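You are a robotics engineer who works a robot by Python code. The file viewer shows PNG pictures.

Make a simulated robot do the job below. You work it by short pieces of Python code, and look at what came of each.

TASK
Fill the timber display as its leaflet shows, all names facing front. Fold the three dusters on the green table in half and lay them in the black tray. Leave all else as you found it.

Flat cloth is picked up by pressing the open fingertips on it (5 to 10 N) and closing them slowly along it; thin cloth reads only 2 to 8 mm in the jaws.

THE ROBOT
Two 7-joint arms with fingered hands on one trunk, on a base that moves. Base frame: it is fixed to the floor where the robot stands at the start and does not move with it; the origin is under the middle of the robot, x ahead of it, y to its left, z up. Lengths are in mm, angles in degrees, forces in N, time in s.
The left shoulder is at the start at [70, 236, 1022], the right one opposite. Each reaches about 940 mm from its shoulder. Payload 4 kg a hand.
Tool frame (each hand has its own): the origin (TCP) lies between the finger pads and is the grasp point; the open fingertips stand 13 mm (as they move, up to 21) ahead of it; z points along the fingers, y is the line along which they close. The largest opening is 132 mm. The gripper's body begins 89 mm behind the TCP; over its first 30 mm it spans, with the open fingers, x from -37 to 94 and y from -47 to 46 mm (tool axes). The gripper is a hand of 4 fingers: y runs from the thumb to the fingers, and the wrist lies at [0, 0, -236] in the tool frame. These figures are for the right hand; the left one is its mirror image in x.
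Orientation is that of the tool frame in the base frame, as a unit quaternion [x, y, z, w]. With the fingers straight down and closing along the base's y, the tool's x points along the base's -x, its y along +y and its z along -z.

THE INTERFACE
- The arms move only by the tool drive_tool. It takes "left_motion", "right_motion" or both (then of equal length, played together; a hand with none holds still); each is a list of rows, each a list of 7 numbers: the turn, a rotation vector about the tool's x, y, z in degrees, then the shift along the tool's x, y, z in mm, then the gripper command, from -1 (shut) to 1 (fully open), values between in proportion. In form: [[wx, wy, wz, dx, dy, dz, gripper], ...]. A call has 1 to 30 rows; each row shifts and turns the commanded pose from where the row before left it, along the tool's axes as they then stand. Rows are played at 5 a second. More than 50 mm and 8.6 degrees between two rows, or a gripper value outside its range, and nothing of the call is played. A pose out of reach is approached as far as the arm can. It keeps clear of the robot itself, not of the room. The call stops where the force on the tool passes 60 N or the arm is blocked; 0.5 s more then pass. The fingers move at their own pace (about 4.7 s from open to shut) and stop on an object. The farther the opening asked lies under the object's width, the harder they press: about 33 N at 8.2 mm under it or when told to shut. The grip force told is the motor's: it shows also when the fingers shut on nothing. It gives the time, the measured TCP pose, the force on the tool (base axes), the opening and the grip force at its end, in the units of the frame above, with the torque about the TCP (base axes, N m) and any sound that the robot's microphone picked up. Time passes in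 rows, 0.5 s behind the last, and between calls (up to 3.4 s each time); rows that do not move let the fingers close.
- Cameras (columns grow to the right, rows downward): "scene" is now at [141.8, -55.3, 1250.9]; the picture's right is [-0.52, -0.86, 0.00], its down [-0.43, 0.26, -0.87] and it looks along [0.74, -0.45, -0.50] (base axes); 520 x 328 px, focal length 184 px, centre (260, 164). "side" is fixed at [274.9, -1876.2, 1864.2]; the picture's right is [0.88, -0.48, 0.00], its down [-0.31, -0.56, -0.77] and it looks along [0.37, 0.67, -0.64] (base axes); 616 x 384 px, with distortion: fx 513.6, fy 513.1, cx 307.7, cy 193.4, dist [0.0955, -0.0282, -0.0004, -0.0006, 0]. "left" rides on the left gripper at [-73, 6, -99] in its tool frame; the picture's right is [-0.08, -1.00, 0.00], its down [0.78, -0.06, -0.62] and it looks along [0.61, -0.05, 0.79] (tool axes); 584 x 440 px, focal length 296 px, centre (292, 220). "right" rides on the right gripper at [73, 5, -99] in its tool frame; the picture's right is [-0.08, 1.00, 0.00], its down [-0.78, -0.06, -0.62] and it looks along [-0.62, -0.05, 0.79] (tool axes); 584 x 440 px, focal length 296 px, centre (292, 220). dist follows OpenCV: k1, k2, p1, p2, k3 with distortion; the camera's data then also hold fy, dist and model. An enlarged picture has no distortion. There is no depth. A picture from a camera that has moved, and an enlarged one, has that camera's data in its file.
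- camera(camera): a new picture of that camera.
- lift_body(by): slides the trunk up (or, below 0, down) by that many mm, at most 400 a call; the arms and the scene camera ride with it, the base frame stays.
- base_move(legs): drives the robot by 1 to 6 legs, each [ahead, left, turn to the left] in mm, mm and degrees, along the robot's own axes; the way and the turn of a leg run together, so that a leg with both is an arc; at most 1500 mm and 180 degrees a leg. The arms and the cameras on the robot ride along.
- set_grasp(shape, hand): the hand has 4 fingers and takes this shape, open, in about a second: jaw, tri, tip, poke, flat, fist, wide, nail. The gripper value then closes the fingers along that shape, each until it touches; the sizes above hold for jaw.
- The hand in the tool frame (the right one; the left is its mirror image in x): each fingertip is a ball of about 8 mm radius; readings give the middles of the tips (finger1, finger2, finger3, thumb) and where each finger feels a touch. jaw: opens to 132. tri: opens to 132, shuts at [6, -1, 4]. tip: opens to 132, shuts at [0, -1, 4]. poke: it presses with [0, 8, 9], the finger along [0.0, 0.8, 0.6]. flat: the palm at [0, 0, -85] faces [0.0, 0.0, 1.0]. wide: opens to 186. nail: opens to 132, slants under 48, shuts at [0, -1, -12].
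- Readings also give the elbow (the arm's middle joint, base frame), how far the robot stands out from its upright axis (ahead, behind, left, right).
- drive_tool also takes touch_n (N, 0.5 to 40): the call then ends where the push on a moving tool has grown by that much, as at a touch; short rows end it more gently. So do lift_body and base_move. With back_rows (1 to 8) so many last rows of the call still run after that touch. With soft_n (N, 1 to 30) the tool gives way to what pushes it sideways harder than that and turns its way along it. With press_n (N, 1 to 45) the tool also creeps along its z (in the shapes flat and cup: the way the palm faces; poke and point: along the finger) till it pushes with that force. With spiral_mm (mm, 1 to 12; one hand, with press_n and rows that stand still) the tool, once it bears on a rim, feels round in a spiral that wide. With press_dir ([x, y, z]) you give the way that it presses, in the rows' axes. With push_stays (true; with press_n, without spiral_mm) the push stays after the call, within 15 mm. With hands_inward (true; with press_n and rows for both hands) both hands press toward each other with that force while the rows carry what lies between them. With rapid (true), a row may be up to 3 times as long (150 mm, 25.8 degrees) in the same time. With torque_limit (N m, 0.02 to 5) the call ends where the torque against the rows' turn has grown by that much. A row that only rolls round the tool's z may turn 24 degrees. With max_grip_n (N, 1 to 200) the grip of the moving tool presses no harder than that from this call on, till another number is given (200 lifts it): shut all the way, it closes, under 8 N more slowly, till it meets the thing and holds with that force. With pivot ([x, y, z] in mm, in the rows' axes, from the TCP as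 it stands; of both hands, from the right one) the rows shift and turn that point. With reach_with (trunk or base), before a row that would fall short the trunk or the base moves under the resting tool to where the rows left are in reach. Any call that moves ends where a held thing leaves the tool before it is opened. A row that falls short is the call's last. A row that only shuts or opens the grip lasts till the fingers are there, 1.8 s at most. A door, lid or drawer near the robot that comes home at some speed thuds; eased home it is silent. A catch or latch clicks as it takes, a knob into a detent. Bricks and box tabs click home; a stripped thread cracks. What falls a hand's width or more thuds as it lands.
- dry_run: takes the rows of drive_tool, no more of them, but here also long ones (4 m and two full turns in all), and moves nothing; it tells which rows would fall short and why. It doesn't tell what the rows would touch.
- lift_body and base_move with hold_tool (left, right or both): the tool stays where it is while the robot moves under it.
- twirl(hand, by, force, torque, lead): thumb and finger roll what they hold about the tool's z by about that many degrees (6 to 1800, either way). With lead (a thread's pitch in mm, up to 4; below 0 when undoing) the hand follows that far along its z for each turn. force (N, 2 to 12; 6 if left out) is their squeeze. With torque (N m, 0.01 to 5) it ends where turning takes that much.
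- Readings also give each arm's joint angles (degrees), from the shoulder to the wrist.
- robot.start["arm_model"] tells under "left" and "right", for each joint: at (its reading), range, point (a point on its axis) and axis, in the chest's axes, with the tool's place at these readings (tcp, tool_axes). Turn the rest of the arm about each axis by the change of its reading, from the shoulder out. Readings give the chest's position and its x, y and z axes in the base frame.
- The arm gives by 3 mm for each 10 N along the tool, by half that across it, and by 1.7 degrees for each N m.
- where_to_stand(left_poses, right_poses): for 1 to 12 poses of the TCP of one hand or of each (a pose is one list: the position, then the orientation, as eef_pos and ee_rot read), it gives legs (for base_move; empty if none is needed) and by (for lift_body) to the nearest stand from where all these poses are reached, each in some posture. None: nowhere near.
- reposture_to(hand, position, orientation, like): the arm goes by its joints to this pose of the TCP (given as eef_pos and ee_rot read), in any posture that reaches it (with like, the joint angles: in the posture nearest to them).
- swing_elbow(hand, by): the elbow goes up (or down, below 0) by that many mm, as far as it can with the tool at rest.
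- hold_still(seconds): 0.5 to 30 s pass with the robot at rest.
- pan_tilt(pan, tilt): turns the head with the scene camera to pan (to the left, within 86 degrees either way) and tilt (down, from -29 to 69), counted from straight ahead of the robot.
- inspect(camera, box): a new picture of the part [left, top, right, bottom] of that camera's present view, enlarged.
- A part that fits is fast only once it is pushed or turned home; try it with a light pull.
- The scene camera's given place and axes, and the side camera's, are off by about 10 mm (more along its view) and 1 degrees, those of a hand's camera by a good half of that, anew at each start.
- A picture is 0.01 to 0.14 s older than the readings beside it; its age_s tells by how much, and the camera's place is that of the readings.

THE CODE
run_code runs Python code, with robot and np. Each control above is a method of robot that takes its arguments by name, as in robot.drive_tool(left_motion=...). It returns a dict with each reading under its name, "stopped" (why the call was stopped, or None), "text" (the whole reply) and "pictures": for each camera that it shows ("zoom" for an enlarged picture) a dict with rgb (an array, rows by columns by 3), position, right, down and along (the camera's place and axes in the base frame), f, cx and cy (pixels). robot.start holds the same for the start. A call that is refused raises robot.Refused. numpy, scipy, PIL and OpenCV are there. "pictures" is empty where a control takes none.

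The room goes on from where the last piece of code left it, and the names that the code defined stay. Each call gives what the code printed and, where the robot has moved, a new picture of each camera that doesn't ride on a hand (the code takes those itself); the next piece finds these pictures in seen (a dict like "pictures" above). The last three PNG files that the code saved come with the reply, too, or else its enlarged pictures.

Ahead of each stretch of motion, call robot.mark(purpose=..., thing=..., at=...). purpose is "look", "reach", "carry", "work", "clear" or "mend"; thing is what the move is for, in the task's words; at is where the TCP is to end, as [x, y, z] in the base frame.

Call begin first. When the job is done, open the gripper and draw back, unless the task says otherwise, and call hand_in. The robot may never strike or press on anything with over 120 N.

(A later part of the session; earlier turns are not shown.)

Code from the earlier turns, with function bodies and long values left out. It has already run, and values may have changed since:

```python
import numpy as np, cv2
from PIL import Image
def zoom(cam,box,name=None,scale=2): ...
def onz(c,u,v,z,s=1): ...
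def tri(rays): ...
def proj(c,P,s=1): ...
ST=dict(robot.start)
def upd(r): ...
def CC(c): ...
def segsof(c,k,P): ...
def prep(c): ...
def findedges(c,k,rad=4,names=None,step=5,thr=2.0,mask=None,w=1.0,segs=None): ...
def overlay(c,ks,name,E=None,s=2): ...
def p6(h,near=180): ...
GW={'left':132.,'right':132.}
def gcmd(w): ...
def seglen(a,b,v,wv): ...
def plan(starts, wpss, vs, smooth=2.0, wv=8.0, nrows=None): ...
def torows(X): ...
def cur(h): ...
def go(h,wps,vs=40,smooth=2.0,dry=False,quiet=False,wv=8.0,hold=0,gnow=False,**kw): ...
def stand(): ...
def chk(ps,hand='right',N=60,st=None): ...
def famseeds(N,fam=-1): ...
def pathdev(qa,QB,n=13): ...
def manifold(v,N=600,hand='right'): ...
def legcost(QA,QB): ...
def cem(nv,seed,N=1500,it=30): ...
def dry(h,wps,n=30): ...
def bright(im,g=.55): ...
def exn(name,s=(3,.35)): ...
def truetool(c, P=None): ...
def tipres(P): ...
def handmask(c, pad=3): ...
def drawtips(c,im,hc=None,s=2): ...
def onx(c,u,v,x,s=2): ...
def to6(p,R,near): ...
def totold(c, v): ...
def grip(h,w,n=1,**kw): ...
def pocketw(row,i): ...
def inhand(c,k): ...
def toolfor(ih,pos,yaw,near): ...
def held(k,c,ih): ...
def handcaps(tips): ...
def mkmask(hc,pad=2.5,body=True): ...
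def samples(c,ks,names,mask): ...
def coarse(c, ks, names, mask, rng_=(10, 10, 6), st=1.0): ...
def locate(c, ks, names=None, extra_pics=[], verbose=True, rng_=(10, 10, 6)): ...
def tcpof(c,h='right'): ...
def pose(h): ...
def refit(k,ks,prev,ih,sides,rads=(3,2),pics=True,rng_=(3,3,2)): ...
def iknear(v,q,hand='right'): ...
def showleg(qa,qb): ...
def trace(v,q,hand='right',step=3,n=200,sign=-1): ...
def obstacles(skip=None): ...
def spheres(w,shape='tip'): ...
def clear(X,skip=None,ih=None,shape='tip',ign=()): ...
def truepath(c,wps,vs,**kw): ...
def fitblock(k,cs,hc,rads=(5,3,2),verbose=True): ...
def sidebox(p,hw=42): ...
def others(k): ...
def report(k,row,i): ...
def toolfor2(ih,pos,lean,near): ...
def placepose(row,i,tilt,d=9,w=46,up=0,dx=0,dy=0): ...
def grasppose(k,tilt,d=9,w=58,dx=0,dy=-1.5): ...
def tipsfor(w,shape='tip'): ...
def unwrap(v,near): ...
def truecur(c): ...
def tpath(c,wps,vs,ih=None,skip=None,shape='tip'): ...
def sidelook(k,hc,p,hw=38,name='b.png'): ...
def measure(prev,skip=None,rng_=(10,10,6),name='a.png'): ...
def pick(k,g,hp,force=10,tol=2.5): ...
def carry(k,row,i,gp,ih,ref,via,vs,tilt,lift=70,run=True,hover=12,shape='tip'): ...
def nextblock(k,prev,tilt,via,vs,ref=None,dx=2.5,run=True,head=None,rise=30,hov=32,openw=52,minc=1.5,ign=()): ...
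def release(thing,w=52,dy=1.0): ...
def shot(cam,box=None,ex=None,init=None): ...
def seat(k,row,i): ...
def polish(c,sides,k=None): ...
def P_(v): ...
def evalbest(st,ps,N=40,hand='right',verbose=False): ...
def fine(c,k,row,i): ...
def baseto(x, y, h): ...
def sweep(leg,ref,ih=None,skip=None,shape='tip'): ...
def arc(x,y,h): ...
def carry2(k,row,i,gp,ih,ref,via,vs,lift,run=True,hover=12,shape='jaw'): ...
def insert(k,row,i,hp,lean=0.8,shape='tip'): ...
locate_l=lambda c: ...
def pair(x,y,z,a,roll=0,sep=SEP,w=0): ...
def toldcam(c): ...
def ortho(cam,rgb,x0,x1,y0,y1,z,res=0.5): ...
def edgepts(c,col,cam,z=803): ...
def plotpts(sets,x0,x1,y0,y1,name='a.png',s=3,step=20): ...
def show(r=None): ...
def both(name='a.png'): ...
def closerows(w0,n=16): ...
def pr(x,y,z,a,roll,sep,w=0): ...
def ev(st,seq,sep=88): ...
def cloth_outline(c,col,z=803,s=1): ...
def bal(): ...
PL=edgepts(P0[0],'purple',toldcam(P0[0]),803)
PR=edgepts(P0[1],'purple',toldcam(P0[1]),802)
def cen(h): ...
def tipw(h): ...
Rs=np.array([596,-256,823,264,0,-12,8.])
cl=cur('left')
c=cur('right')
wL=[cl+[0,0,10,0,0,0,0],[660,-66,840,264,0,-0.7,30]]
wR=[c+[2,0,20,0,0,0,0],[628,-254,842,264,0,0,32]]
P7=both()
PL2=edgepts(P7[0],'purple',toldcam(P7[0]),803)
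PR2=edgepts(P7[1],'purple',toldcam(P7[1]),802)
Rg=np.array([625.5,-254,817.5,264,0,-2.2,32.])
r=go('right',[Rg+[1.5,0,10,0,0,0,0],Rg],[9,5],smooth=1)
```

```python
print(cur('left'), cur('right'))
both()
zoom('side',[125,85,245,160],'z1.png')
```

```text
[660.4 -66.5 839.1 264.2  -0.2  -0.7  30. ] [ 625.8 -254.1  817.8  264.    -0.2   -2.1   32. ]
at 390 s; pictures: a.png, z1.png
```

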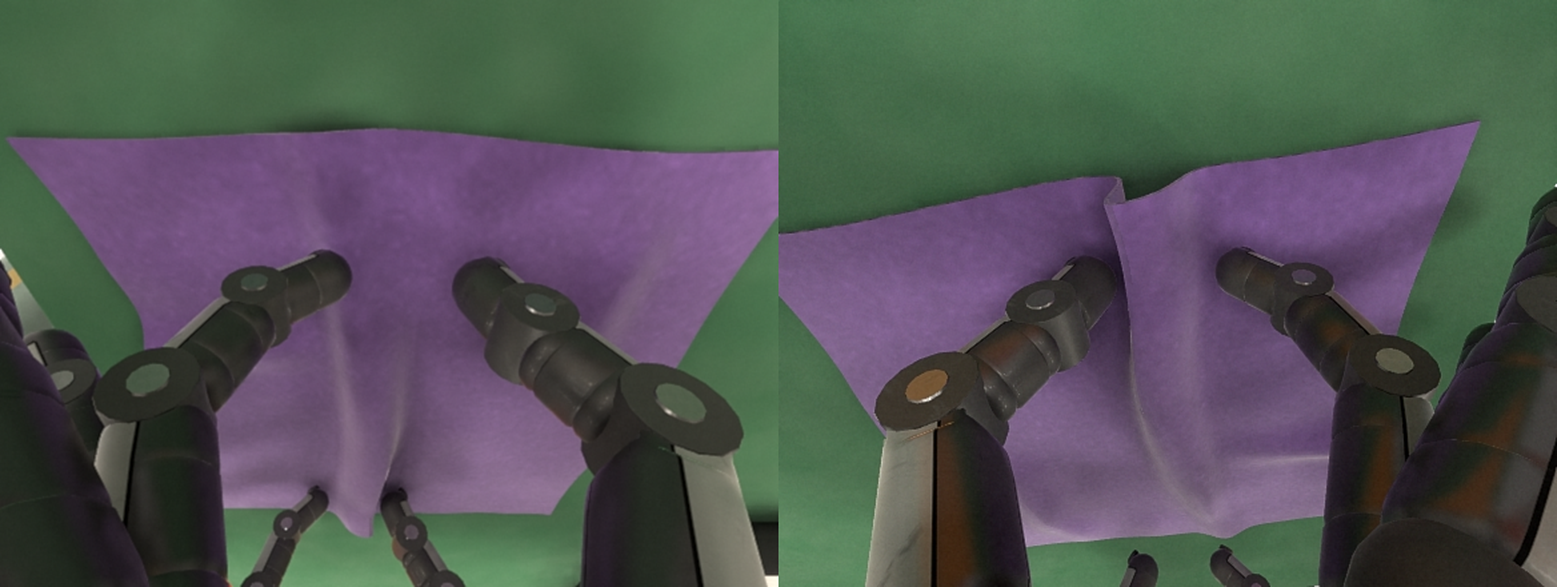

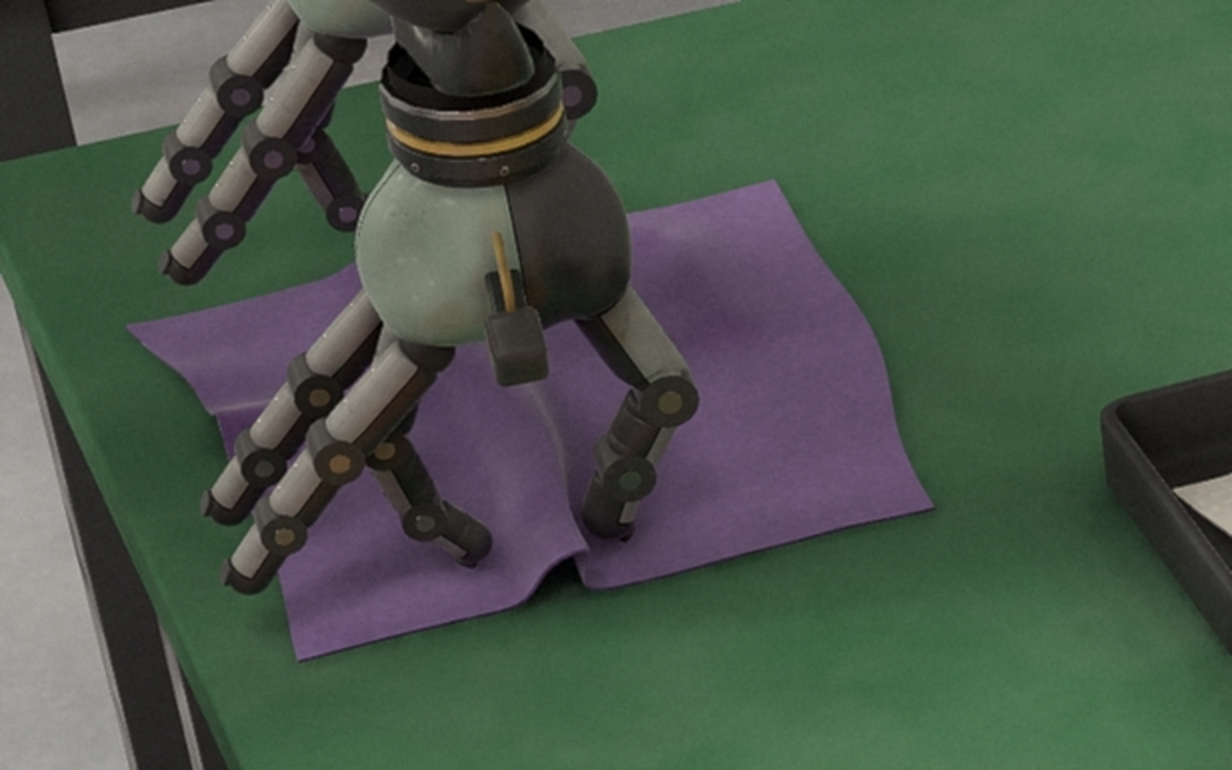

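```python
robot.mark(purpose='reach',thing='purple duster',at=[626,-254,818])
r=robot.drive_tool(right_motion=[[0,0,0,0,0,0,-1]]*2,max_grip_n=7); upd(r); GW['right']=0
show(r); print(r['stopped']); print(r['text'])
both()
zoom('side',[125,85,245,160],'z1.png')
```

```text
left t 392.4 [660.4 -66.6 839.1 264.2  -0.2  -0.7  30. ] F [0.2, 0.0, 0.0] M [0.0, 0.03, -0.01] w 30.2 gf 0.0 tips [[-23.0, 102.7, -11.3], [0.2, 22.0, 6.1], [23.1, 100.9, -10.1], [0.3, -25.5, 3.9]] q [  54.   61. -122.  121.  -36.  -43.  -47.]
right t 392.4 [ 625.4 -254.   818.4  263.9   -0.1   -2.1    0. ] F [0.0, -0.3, 3.6] M [0.08, -0.04, 0.0] w 0.0 gf 6.5 tips [[23.5, 88.5, -0.9], [0.0, 8.1, 6.8], [-22.9, 89.8, -1.5], [0.1, -10.5, 3.6]] q [  53.  -10. -121.   88.  -65.  -34.   10.]
stopped None []
None
time_s: 392.4
left_eef_pos: [660.8, -65.9, 839.3]
left_ee_rot: [-0.67, 0.742, 0.003, -0.005]
left_ft_force: [0.2, 0.0, 0.0]
left_mean force: [0.17, 0.03, 0.09]
left_moment: [0.0, 0.03, -0.01]
left_grip_width: 30.2
left_gripper_force: 0.0
left_shape: tip
left_fingertips: [[-23.0, 102.7, -11.3], [0.2, 22.0, 6.1], [23.1, 100.9, -10.1], [0.3, -25.5, 3.9]]
left_joint angles: [54.1, 60.7, -122.0, 121.0, -35.6, -43.2, -47.1]
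left_elbow: [696.1, 179.0, 1321.1]
right_eef_pos: [625.4, -254.2, 818.7]
right_ee_rot: [-0.668, 0.744, 0.013, -0.013]
right_ft_force: [0.0, -0.3, 3.6]
right_mean force: [0.13, -0.24, 2.55]
right_moment: [0.08, -0.04, 0.0]
right_grip_width: 0.0
right_gripper_force: 6.5
right_shape: tip
right_fingertips: [[23.5, 88.5, -0.9], [0.0, 8.1, 6.8], [-22.9, 89.8, -1.5], [0.1, -10.5, 3.6]]
right_joint angles: [52.9, -9.7, -120.6, 88.3, -65.2, -33.8, 10.2]
right_elbow: [738.9, -503.8, 1230.9]
right joints allow a turn about the tool's z of: [360.0, -90.0]
trunk travel left (down, up): [-927.0, 13.0]
robot x, y, heading: [423.7, -320.7, -6.1]
stands out: [420.0, 290.0, 610.0, 300.0]
chest position: [429.5, -318.8, 1447.5]
chest axes: [[0.9948, -0.1022, -0.0022], [0.1022, 0.9948, -0.0017], [0.0023, 0.0015, 1.0]]
head pan, tilt: [-50.0, 56.0]
at 392 s; pictures: scene, side, a.png, z1.png
```

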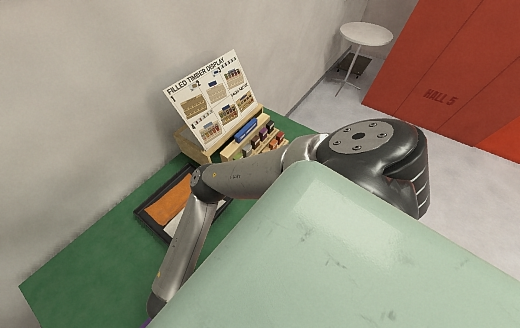

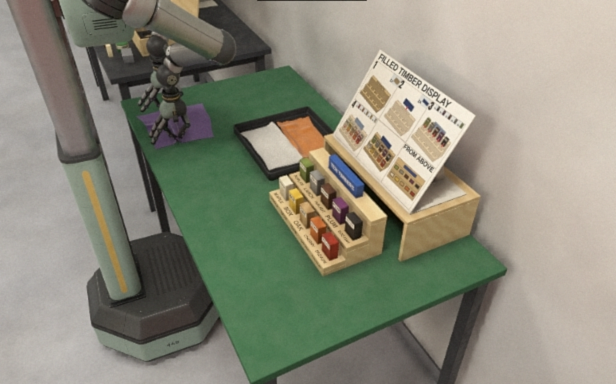

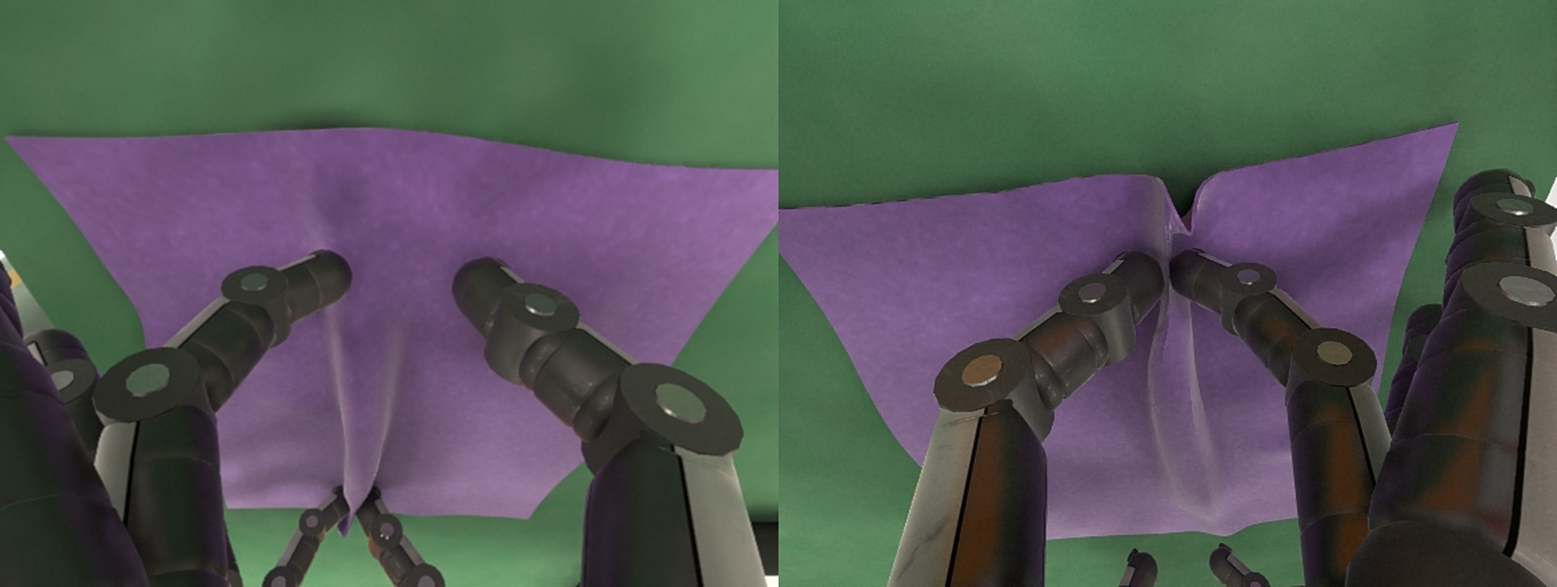

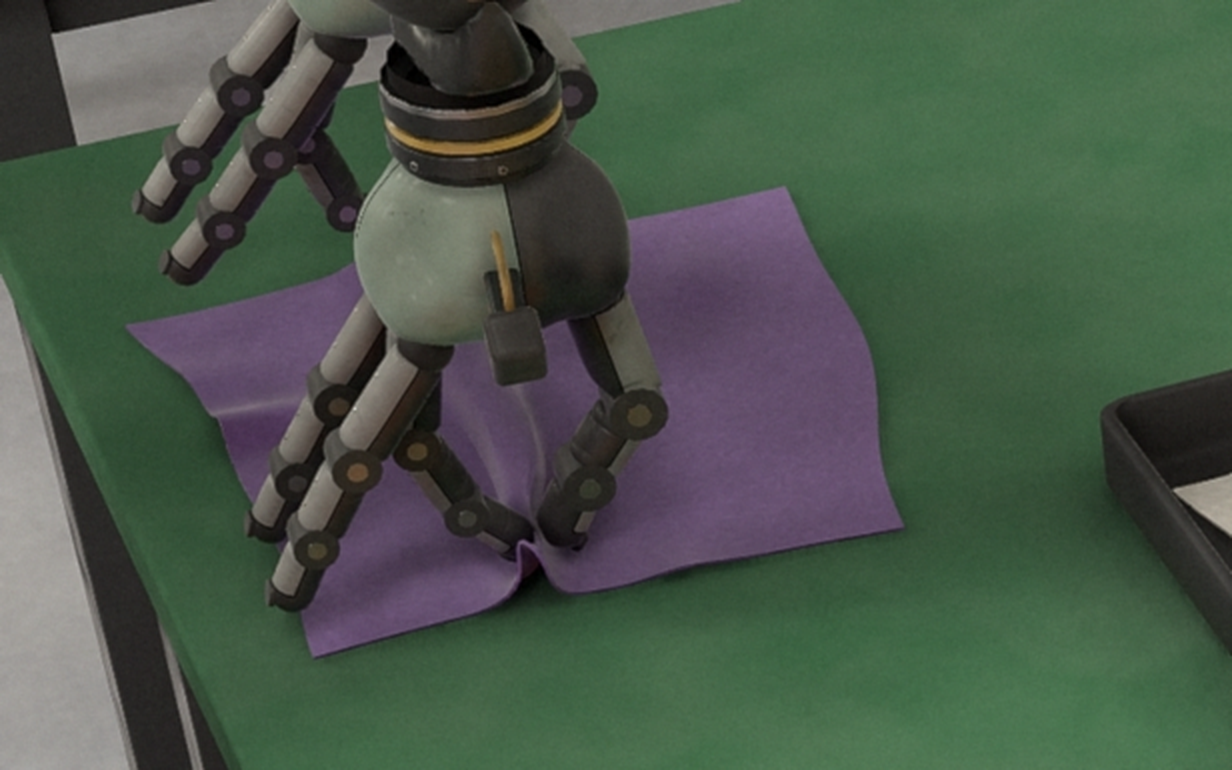

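```python
zoom('right',[232,140,352,240],'z1.png')
zoom('left',[225,340,305,410],'z2.png')
zoom('side',[160,125,195,152],'z3.png')
```

```text
at 392 s; pictures: z1.png, z2.png, z3.png
```

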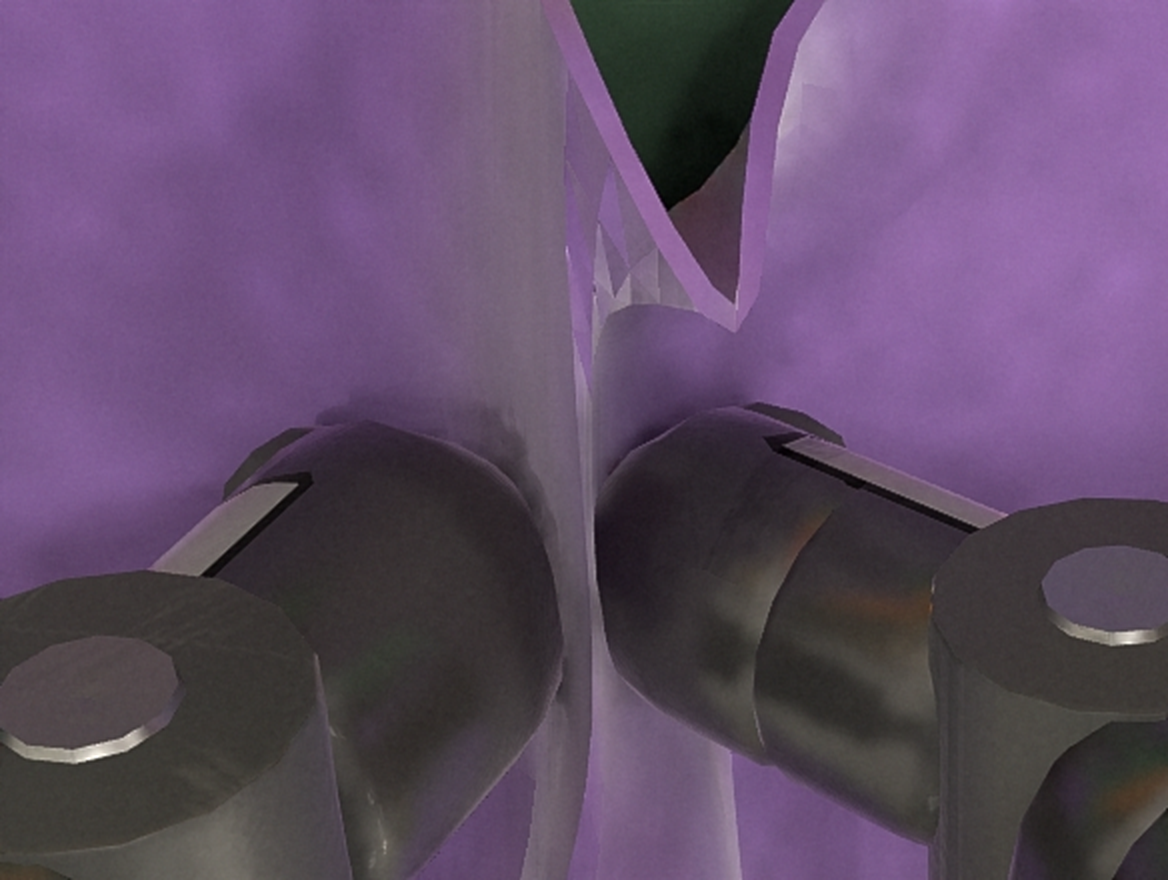

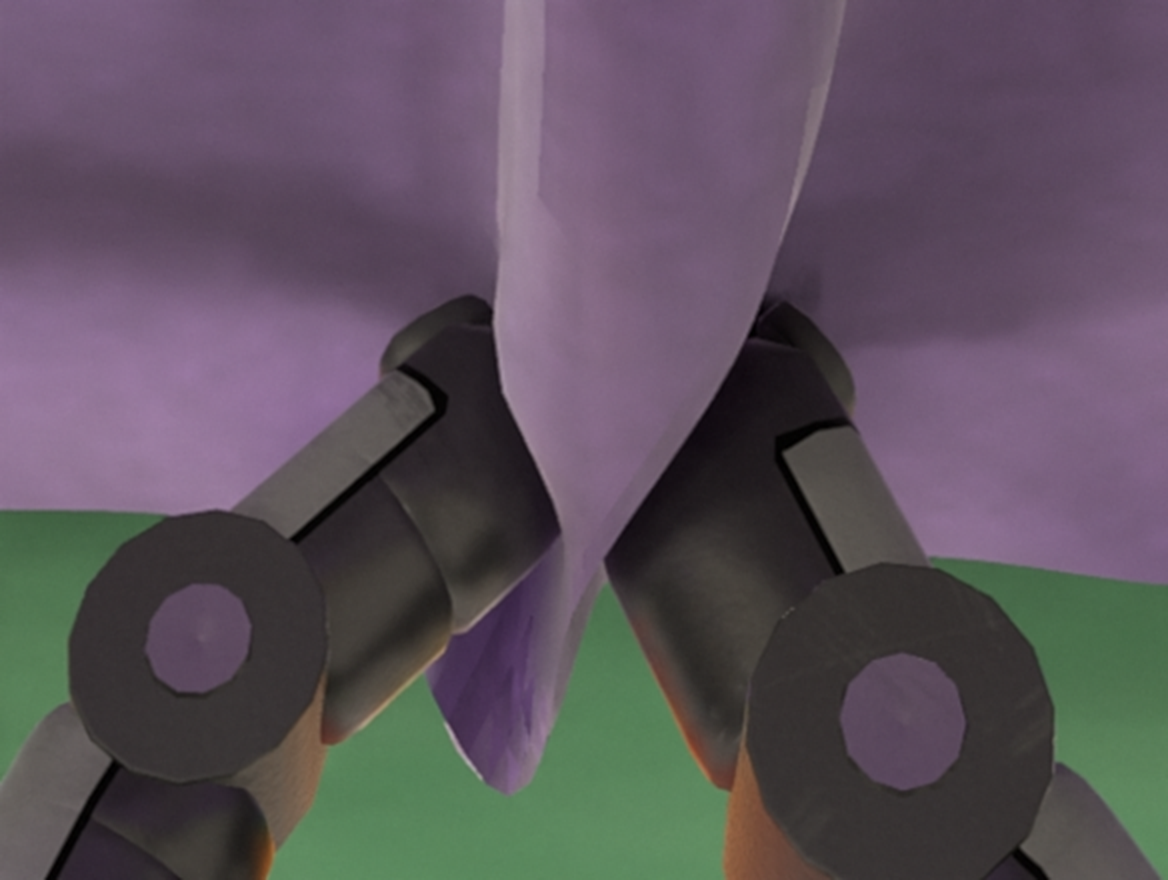

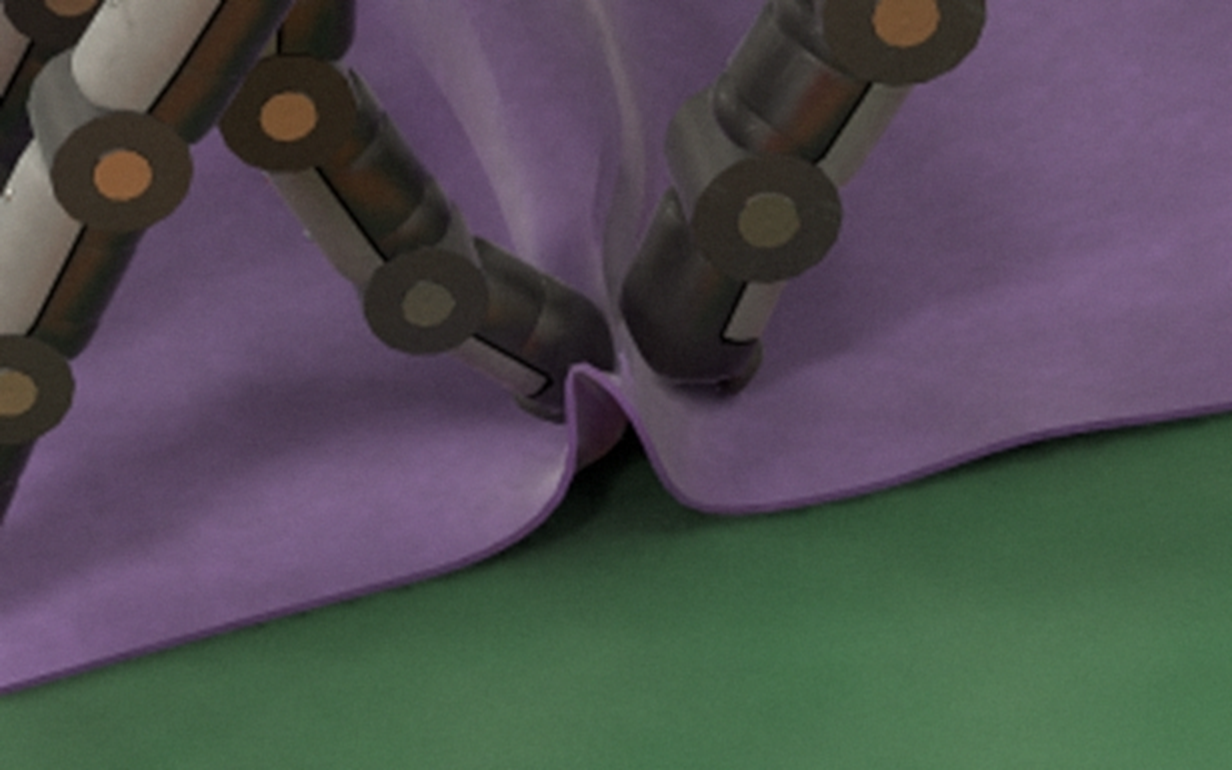

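```python
robot.mark(purpose='work',thing='purple duster',at=[627,-254,846])
r=robot.drive_tool(right_motion=[[0,0,0,0,0,0,-1]]*2+[[0,0,0,0,0,-4,-1]]+[[0,0,0,0,0,-8,-1]]*3,max_grip_n=7); upd(r)
show(r); print(r['stopped'])
both()
zoom('side',[125,85,245,160],'z1.png')
```

```text
left t 394.0 [660.5 -66.5 839.1 264.2  -0.2  -0.7  30. ] F [0.2, 0.0, 0.1] M [0.0, 0.02, -0.01] w 30.2 gf 0.1 tips [[-23.0, 102.7, -11.3], [0.2, 22.0, 6.1], [23.1, 100.9, -10.1], [0.3, -25.5, 3.9]] q [  54.   61. -122.  121.  -36.  -43.  -47.]
right t 394.0 [ 626.4 -254.3  845.6  263.9   -0.1   -2.1    0. ] F [-0.6, 0.2, -0.7] M [-0.02, -0.11, 0.0] w 0.0 gf 7.2 tips [[22.8, 84.8, 0.5], [0.0, 8.1, 6.8], [-24.0, 77.9, 4.0], [0.8, -8.9, 4.4]] q [  55.   -9. -118.   93.  -70.  -34.   15.]
stopped None []
None
at 394 s; pictures: scene, side, a.png, z1.png
```

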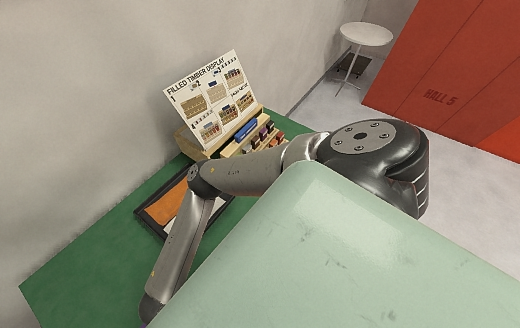

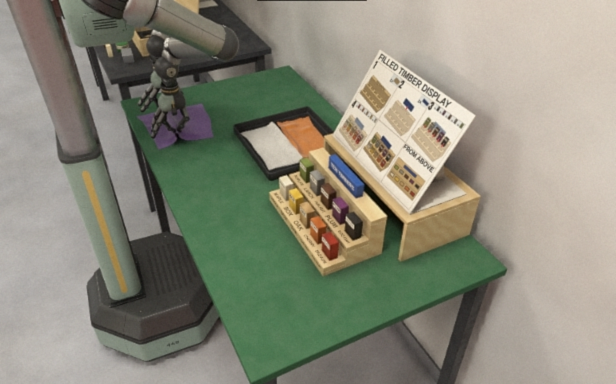

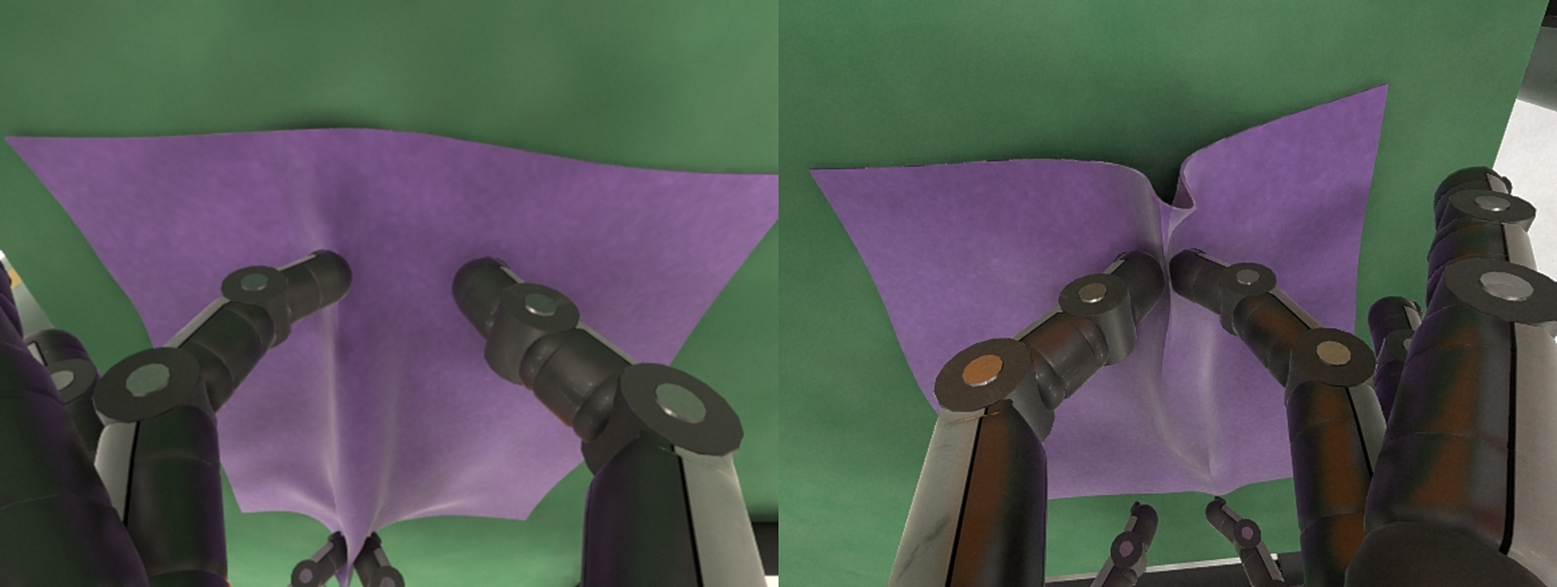

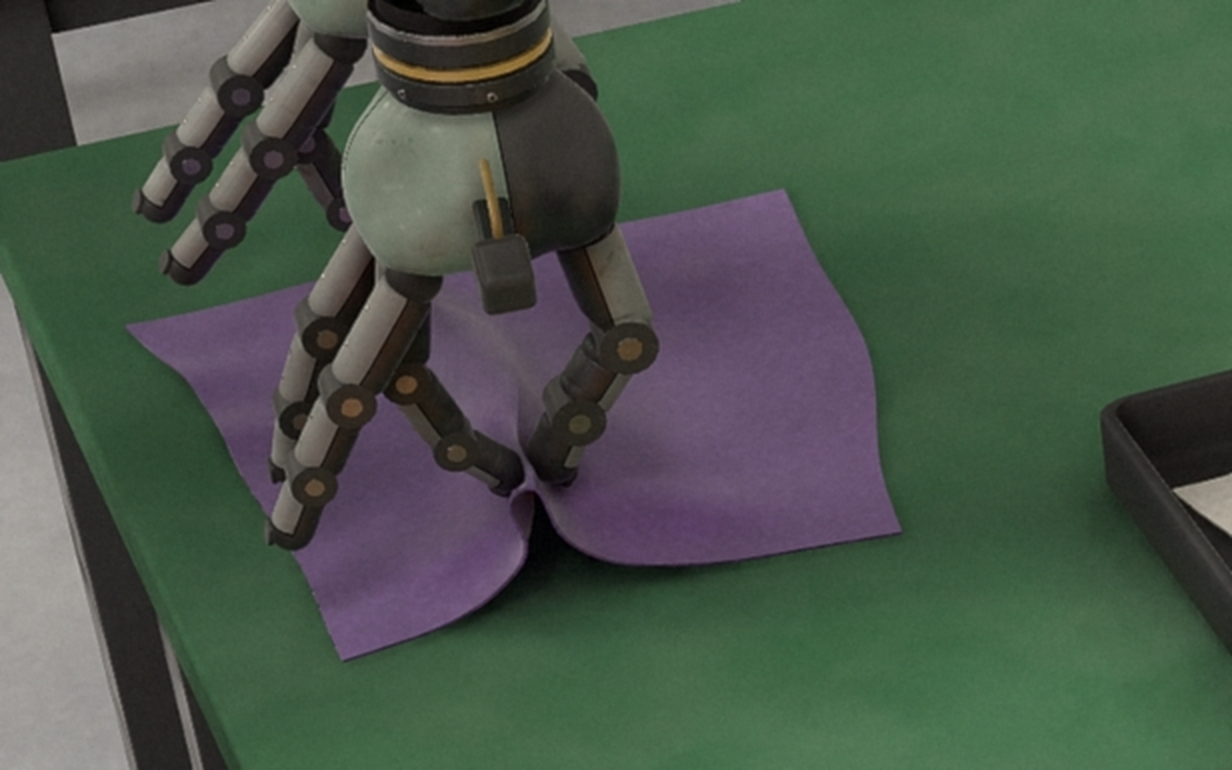

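```python
import inspect as _i
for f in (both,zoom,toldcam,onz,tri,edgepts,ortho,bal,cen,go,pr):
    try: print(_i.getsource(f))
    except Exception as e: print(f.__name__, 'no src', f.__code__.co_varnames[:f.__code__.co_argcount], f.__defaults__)
print(CC.keys())
zoom('right',[190,290,410,430],'z1.png')
zoom('left',[130,60,420,400],'z2.png')
```

```text
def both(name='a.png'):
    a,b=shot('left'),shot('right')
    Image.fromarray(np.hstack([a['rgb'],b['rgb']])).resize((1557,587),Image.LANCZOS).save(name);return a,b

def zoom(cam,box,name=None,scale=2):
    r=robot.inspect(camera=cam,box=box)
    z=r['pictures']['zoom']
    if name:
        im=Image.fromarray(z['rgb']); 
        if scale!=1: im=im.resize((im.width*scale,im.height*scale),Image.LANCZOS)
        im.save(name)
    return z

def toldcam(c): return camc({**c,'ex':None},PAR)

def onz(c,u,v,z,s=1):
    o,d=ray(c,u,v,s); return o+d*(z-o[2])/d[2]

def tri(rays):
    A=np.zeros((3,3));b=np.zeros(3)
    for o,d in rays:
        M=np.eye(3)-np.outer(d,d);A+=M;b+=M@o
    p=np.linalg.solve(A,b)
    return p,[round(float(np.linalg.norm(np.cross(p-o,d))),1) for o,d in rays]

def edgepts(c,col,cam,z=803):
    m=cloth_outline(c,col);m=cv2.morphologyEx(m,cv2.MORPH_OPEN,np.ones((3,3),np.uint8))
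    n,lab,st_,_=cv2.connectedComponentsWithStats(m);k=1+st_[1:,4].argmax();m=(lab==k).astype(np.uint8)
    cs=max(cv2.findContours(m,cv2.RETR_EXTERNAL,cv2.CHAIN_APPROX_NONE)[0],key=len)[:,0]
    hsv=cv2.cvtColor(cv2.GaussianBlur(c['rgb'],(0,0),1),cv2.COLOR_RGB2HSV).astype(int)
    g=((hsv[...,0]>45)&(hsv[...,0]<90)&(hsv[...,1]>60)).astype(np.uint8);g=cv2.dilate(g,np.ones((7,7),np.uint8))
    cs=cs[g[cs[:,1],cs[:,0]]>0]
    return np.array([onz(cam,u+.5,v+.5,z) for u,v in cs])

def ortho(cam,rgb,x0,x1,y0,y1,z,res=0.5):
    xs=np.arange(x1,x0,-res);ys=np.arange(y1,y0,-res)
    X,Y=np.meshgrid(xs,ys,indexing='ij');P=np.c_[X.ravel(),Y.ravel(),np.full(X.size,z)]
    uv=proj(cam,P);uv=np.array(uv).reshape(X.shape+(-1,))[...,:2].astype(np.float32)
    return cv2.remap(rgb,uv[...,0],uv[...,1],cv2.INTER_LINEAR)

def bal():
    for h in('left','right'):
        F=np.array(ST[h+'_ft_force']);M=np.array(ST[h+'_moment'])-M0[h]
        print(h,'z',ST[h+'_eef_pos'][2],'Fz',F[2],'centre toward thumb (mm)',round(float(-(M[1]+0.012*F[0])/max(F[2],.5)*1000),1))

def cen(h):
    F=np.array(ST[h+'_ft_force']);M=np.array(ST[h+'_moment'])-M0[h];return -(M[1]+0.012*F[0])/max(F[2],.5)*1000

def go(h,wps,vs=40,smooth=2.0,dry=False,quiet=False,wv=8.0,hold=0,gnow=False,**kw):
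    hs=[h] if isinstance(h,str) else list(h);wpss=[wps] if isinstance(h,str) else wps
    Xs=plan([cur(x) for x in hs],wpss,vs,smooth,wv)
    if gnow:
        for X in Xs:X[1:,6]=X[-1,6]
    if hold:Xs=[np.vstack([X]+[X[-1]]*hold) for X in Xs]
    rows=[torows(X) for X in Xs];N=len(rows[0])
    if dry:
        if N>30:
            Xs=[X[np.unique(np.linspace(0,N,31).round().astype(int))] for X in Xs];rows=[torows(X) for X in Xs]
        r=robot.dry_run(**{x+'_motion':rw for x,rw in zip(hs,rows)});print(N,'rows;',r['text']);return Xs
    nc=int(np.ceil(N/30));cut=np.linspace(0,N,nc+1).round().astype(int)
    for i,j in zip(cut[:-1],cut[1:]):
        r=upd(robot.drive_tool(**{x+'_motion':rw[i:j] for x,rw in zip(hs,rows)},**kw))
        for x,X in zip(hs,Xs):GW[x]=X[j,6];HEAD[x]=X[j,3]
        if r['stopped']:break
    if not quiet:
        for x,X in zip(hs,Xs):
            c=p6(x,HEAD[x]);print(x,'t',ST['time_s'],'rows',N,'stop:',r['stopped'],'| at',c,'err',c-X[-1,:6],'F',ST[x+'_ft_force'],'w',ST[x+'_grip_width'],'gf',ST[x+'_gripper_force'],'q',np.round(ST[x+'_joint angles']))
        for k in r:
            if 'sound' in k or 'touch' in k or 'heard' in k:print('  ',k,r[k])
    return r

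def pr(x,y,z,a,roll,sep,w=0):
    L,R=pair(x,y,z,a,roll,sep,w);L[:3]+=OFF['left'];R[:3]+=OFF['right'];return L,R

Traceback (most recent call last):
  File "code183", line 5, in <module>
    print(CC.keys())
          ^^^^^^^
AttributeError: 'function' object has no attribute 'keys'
at 394 s; pictures: none, as the robot has not moved
```

```python
zr=zoom('right',[190,290,410,430],'z1.png')
zl=zoom('left',[130,60,420,400],'z2.png')
print(zr['rgb'].shape,zl['rgb'].shape)
```

```text
(440, 584, 3) (440, 584, 3)
at 394 s; pictures: z1.png, z2.png
```

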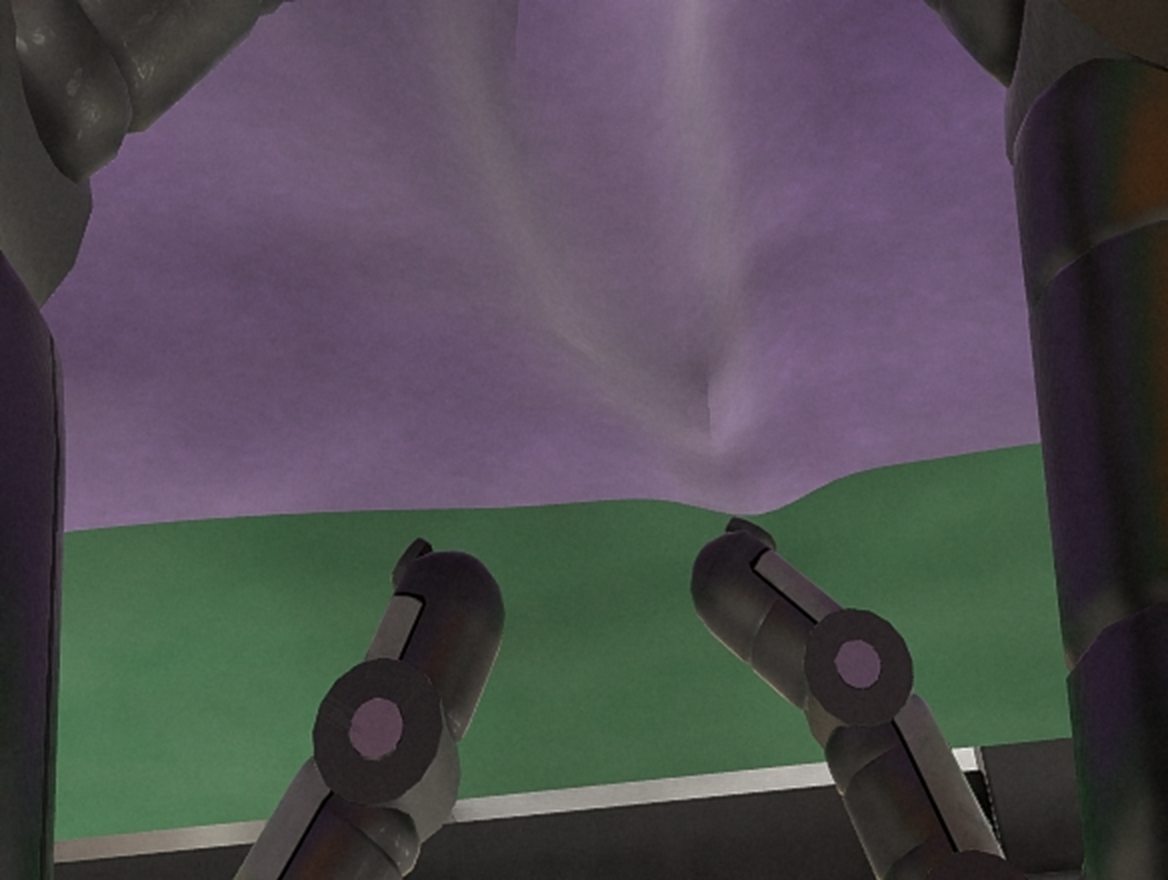

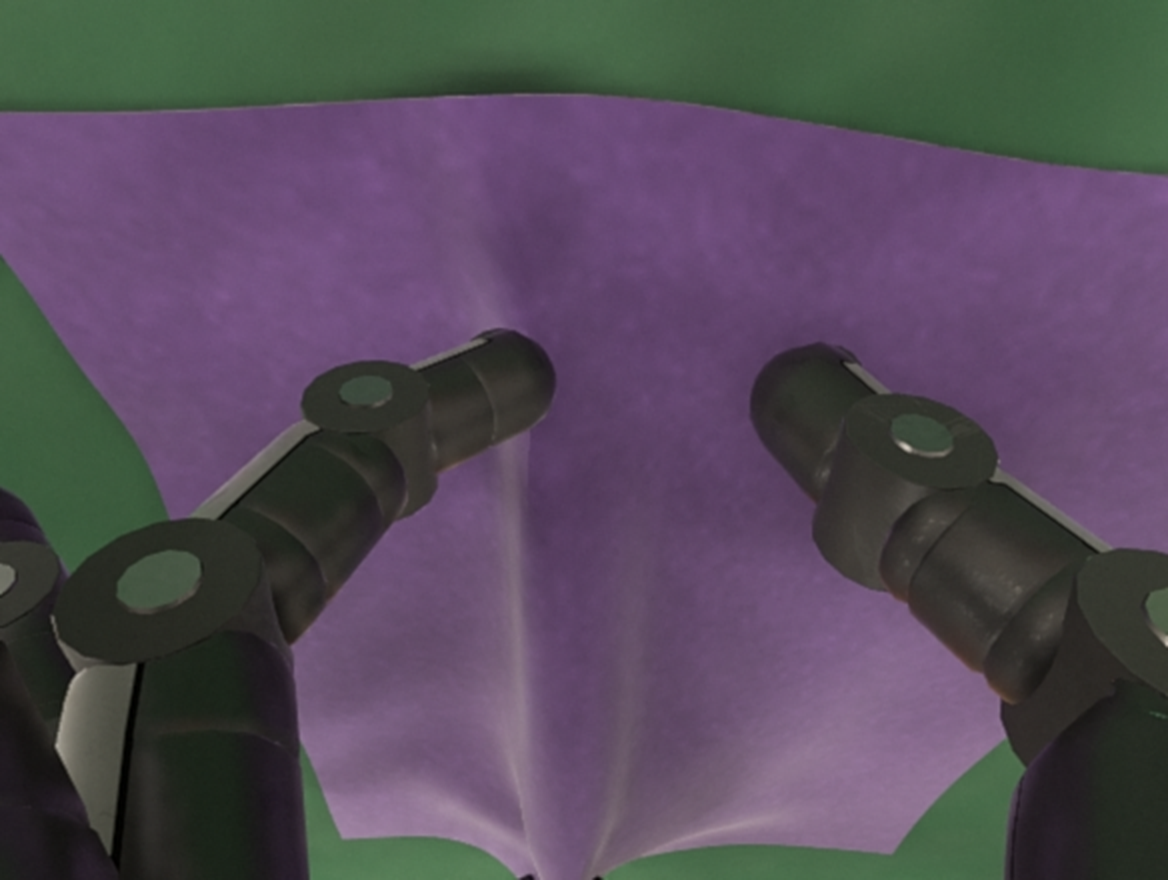

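```python
a,b=shot('left'),shot('right');ca,cb=toldcam(a),toldcam(b)
def edgeline(c,u0,u1,v0,v1,step=4,top=True):
    rgb=cv2.GaussianBlur(c['rgb'],(0,0),0.8).astype(float);s=rgb[...,0]+rgb[...,2]-2*rgb[...,1]
    out=[]
    for u in range(u0,u1,step):
        col=s[v0:v1,u]
        idx=np.where((col[:-1]<0)&(col[1:]>=0))[0] if top else np.where((col[:-1]>=0)&(col[1:]<0))[0]
        if len(idx):
            i=idx[0];out.append((u,v0+i+(0-col[i])/(col[i+1]-col[i])))
    return np.array(out)
EL=edgeline(a,8,584,80,150,12)
czr=toldcam(zr)
ER=edgeline(zr,40,515,200,290,3,top=False)
for u,v in EL:
    best=None
    for z in np.arange(798,825,0.25):
        p=onz(ca,u,v,z);q=np.array(proj(czr,p[None]))[0] if np.ndim(proj(czr,p[None]))==2 else proj(czr,p[None])
        if q[0]<ER[0,0] or q[0]>ER[-1,0]:continue
        e=abs(q[1]-np.interp(q[0],ER[:,0],ER[:,1]))
        if best is None or e<best[0]:best=(e,p)
    print(u,round(v,1),np.round(onz(ca,u,v,804),1), None if best is None else (round(best[0],1),np.round(best[1],1)))
```

```text
Traceback (most recent call last):
  File "code185", line 12, in <module>
    czr=toldcam(zr)
  File "code106", line 1, in toldcam
    def toldcam(c): return camc({**c,'ex':None},PAR)
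                           ~~~~^^^^^^^^^^^^^^^^^^^^^
  File "code17", line 16, in camc
    d=P['c_'+c['cam']].copy()
             ~^^^^^^^
KeyError: 'cam'
at 394 s; pictures: none, as the robot has not moved
```

```python
zr=shot('right',[190,290,410,430]);czr=toldcam(zr)
ER=edgeline(zr,40,515,200,290,3,top=False)
for u,v in EL:
    best=None
    for z in np.arange(795,825,0.25):
        p=onz(ca,u,v,z);q=np.array(proj(czr,p[None])).reshape(-1)
        if q[0]<ER[0,0] or q[0]>ER[-1,0]:continue
        e=abs(q[1]-np.interp(q[0],ER[:,0],ER[:,1]))
        if best is None or e<best[0]:best=(e,p)
    print(u,round(v,1),np.round(onz(ca,u,v,804),1), None if best is None else (round(best[0],1),np.round(best[1],1)))
k=584/778.5
print('near-left',onz(ca,5*k,137*k,804))
print('near-right',onz(ca,240*k,512*k,804),onz(cb,(1387-778.5)*k,85*k,804))
print('far-right',onz(ca,525*k,520*k,804),onz(cb,(811-778.5)*k,169*k,804))
```

```text
8.0 101.7 [539.9 -31.6 804. ] None
20.0 101.9 [544.9 -31.8 804. ] None
32.0 102.1 [550. -32. 804.] None
44.0 102.3 [555.1 -32.2 804. ] None
56.0 102.4 [560.1 -32.3 804. ] None
68.0 102.5 [565.2 -32.5 804. ] (np.float64(63.3), array([579.7, -27.3, 823.2]))
80.0 102.5 [570.3 -32.6 804. ] (np.float64(30.1), array([576.9, -30.1, 813.2]))
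92.0 102.4 [575.5 -32.7 804. ] (np.float64(0.2), array([575.3, -32.7, 803.8]))
104.0 102.2 [580.6 -32.7 804. ] (np.float64(0.0), array([580.6, -32.7, 804. ]))
116.0 101.9 [585.8 -32.7 804. ] (np.float64(0.3), array([585.9, -32.6, 804.2]))
128.0 101.5 [590.9 -32.6 804. ] (np.float64(0.1), array([591. , -32.6, 804.2]))
140.0 100.8 [596.1 -32.4 804. ] (np.float64(0.4), array([596.2, -32.4, 804.2]))
152.0 100.2 [601.2 -32.3 804. ] (np.float64(0.0), array([601.5, -32.2, 804.5]))
164.0 99.5 [606.4 -32.2 804. ] (np.float64(0.1), array([606.8, -31.9, 805. ]))
176.0 98.8 [611.5 -32.  804. ] (np.float64(0.1), array([612.4, -31.4, 806.2]))
188.0 98.2 [616.6 -31.9 804. ] (np.float64(0.1), array([618. , -30.8, 808. ]))
200.0 97.4 [621.7 -31.6 804. ] (np.float64(0.2), array([623.3, -30.3, 809.2]))
212.0 96.5 [626.8 -31.4 804. ] (np.float64(0.3), array([628.2, -30.1, 809.2]))
224.0 95.9 [631.8 -31.3 804. ] (np.float64(0.2), array([632.8, -30.2, 808. ]))
236.0 95.2 [636.9 -31.1 804. ] (np.float64(0.2), array([637.4, -30.5, 806.5]))
248.0 95.0 [641.9 -31.2 804. ] (np.float64(0.1), array([642.1, -30.9, 805.2]))
260.0 95.1 [646.9 -31.3 804. ] (np.float64(0.0), array([646.9, -31.2, 804.5]))
272.0 95.2 [651.8 -31.5 804. ] (np.float64(0.2), array([651.9, -31.4, 804.2]))
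284.0 96.0 [656.8 -31.9 804. ] (np.float64(0.1), array([656.8, -31.8, 804.2]))
296.0 97.2 [661.8 -32.5 804. ] (np.float64(0.0), array([661.8, -32.4, 804.2]))
308.0 98.3 [666.8 -33.  804. ] (np.float64(0.1), array([666.8, -33. , 804.2]))
320.0 99.9 [671.8 -33.8 804. ] (np.float64(0.1), array([671.8, -33.7, 804.2]))
332.0 101.6 [676.9 -34.6 804. ] (np.float64(0.3), array([676.8, -34.5, 804.2]))
344.0 103.5 [682.  -35.5 804. ] (np.float64(0.2), array([682. , -35.5, 804. ]))
356.0 105.6 [687.1 -36.4 804. ] (np.float64(0.3), array([687.1, -36.4, 804. ]))
368.0 107.6 [692.3 -37.4 804. ] (np.float64(0.0), array([692.3, -37.4, 804. ]))
380.0 109.7 [697.5 -38.4 804. ] (np.float64(0.1), array([697.5, -38.4, 804. ]))
392.0 111.8 [702.8 -39.4 804. ] (np.float64(0.1), array([702.8, -39.4, 804. ]))
404.0 114.1 [708.1 -40.4 804. ] (np.float64(0.3), array([708.1, -40.4, 804. ]))
416.0 116.1 [713.4 -41.4 804. ] (np.float64(0.2), array([713.3, -41.3, 804.2]))
428.0 118.3 [718.8 -42.5 804. ] (np.float64(0.3), array([718.7, -42.4, 804.2]))
440.0 120.3 [724.2 -43.5 804. ] (np.float64(0.1), array([724. , -43.3, 804.5]))
452.0 122.0 [729.6 -44.4 804. ] (np.float64(0.3), array([729.4, -44.2, 804.5]))
464.0 123.5 [735.1 -45.1 804. ] (np.float64(0.1), array([734.6, -44.9, 804.8]))
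476.0 124.9 [740.5 -45.9 804. ] (np.float64(0.3), array([740. , -45.6, 804.8]))
488.0 126.0 [745.9 -46.5 804. ] (np.float64(0.0), array([745.3, -46.1, 805. ]))
500.0 126.9 [751.3 -47.  804. ] (np.float64(0.4), array([750.5, -46.5, 805.2]))
512.0 127.7 [756.7 -47.4 804. ] (np.float64(26.5), array([749.7, -43.8, 813.5]))
524.0 128.4 [762.1 -47.9 804. ] (np.float64(50.2), array([749.1, -41.4, 820.8]))
536.0 128.7 [767.4 -48.2 804. ] None
548.0 129.0 [772.8 -48.4 804. ] None
560.0 129.3 [778.1 -48.7 804. ] None
572.0 129.5 [783.4 -48.8 804. ] None
near-left [537.8 -32.  804. ]
near-right [ 546.  -293.8  804. ] [ 544.7 -289.2  804. ]
far-right [ 752.8 -308.   804. ] [ 745. -300.  804.]
at 394 s; pictures: 1177_zoom.png
```

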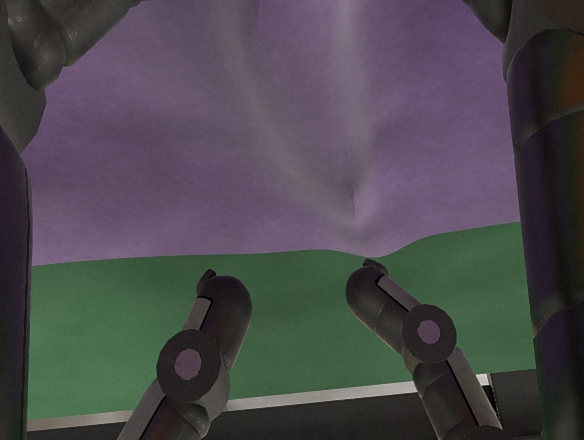

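```python
zs=shot('side',[150,120,220,160]);zb=shot('right',[230,90,370,195])
Image.fromarray(zs['rgb']).resize((zs['rgb'].shape[1]*2,zs['rgb'].shape[0]*2),Image.LANCZOS).save('z1.png')
Image.fromarray(zb['rgb']).resize((zb['rgb'].shape[1]*2,zb['rgb'].shape[0]*2),Image.LANCZOS).save('z2.png')
Image.fromarray(b['rgb']).resize((1168,880),Image.LANCZOS).save('z3.png')
print(zs['rgb'].shape)
```

```text
(385, 616, 3)
at 394 s; pictures: z1.png, z2.png, z3.png
```

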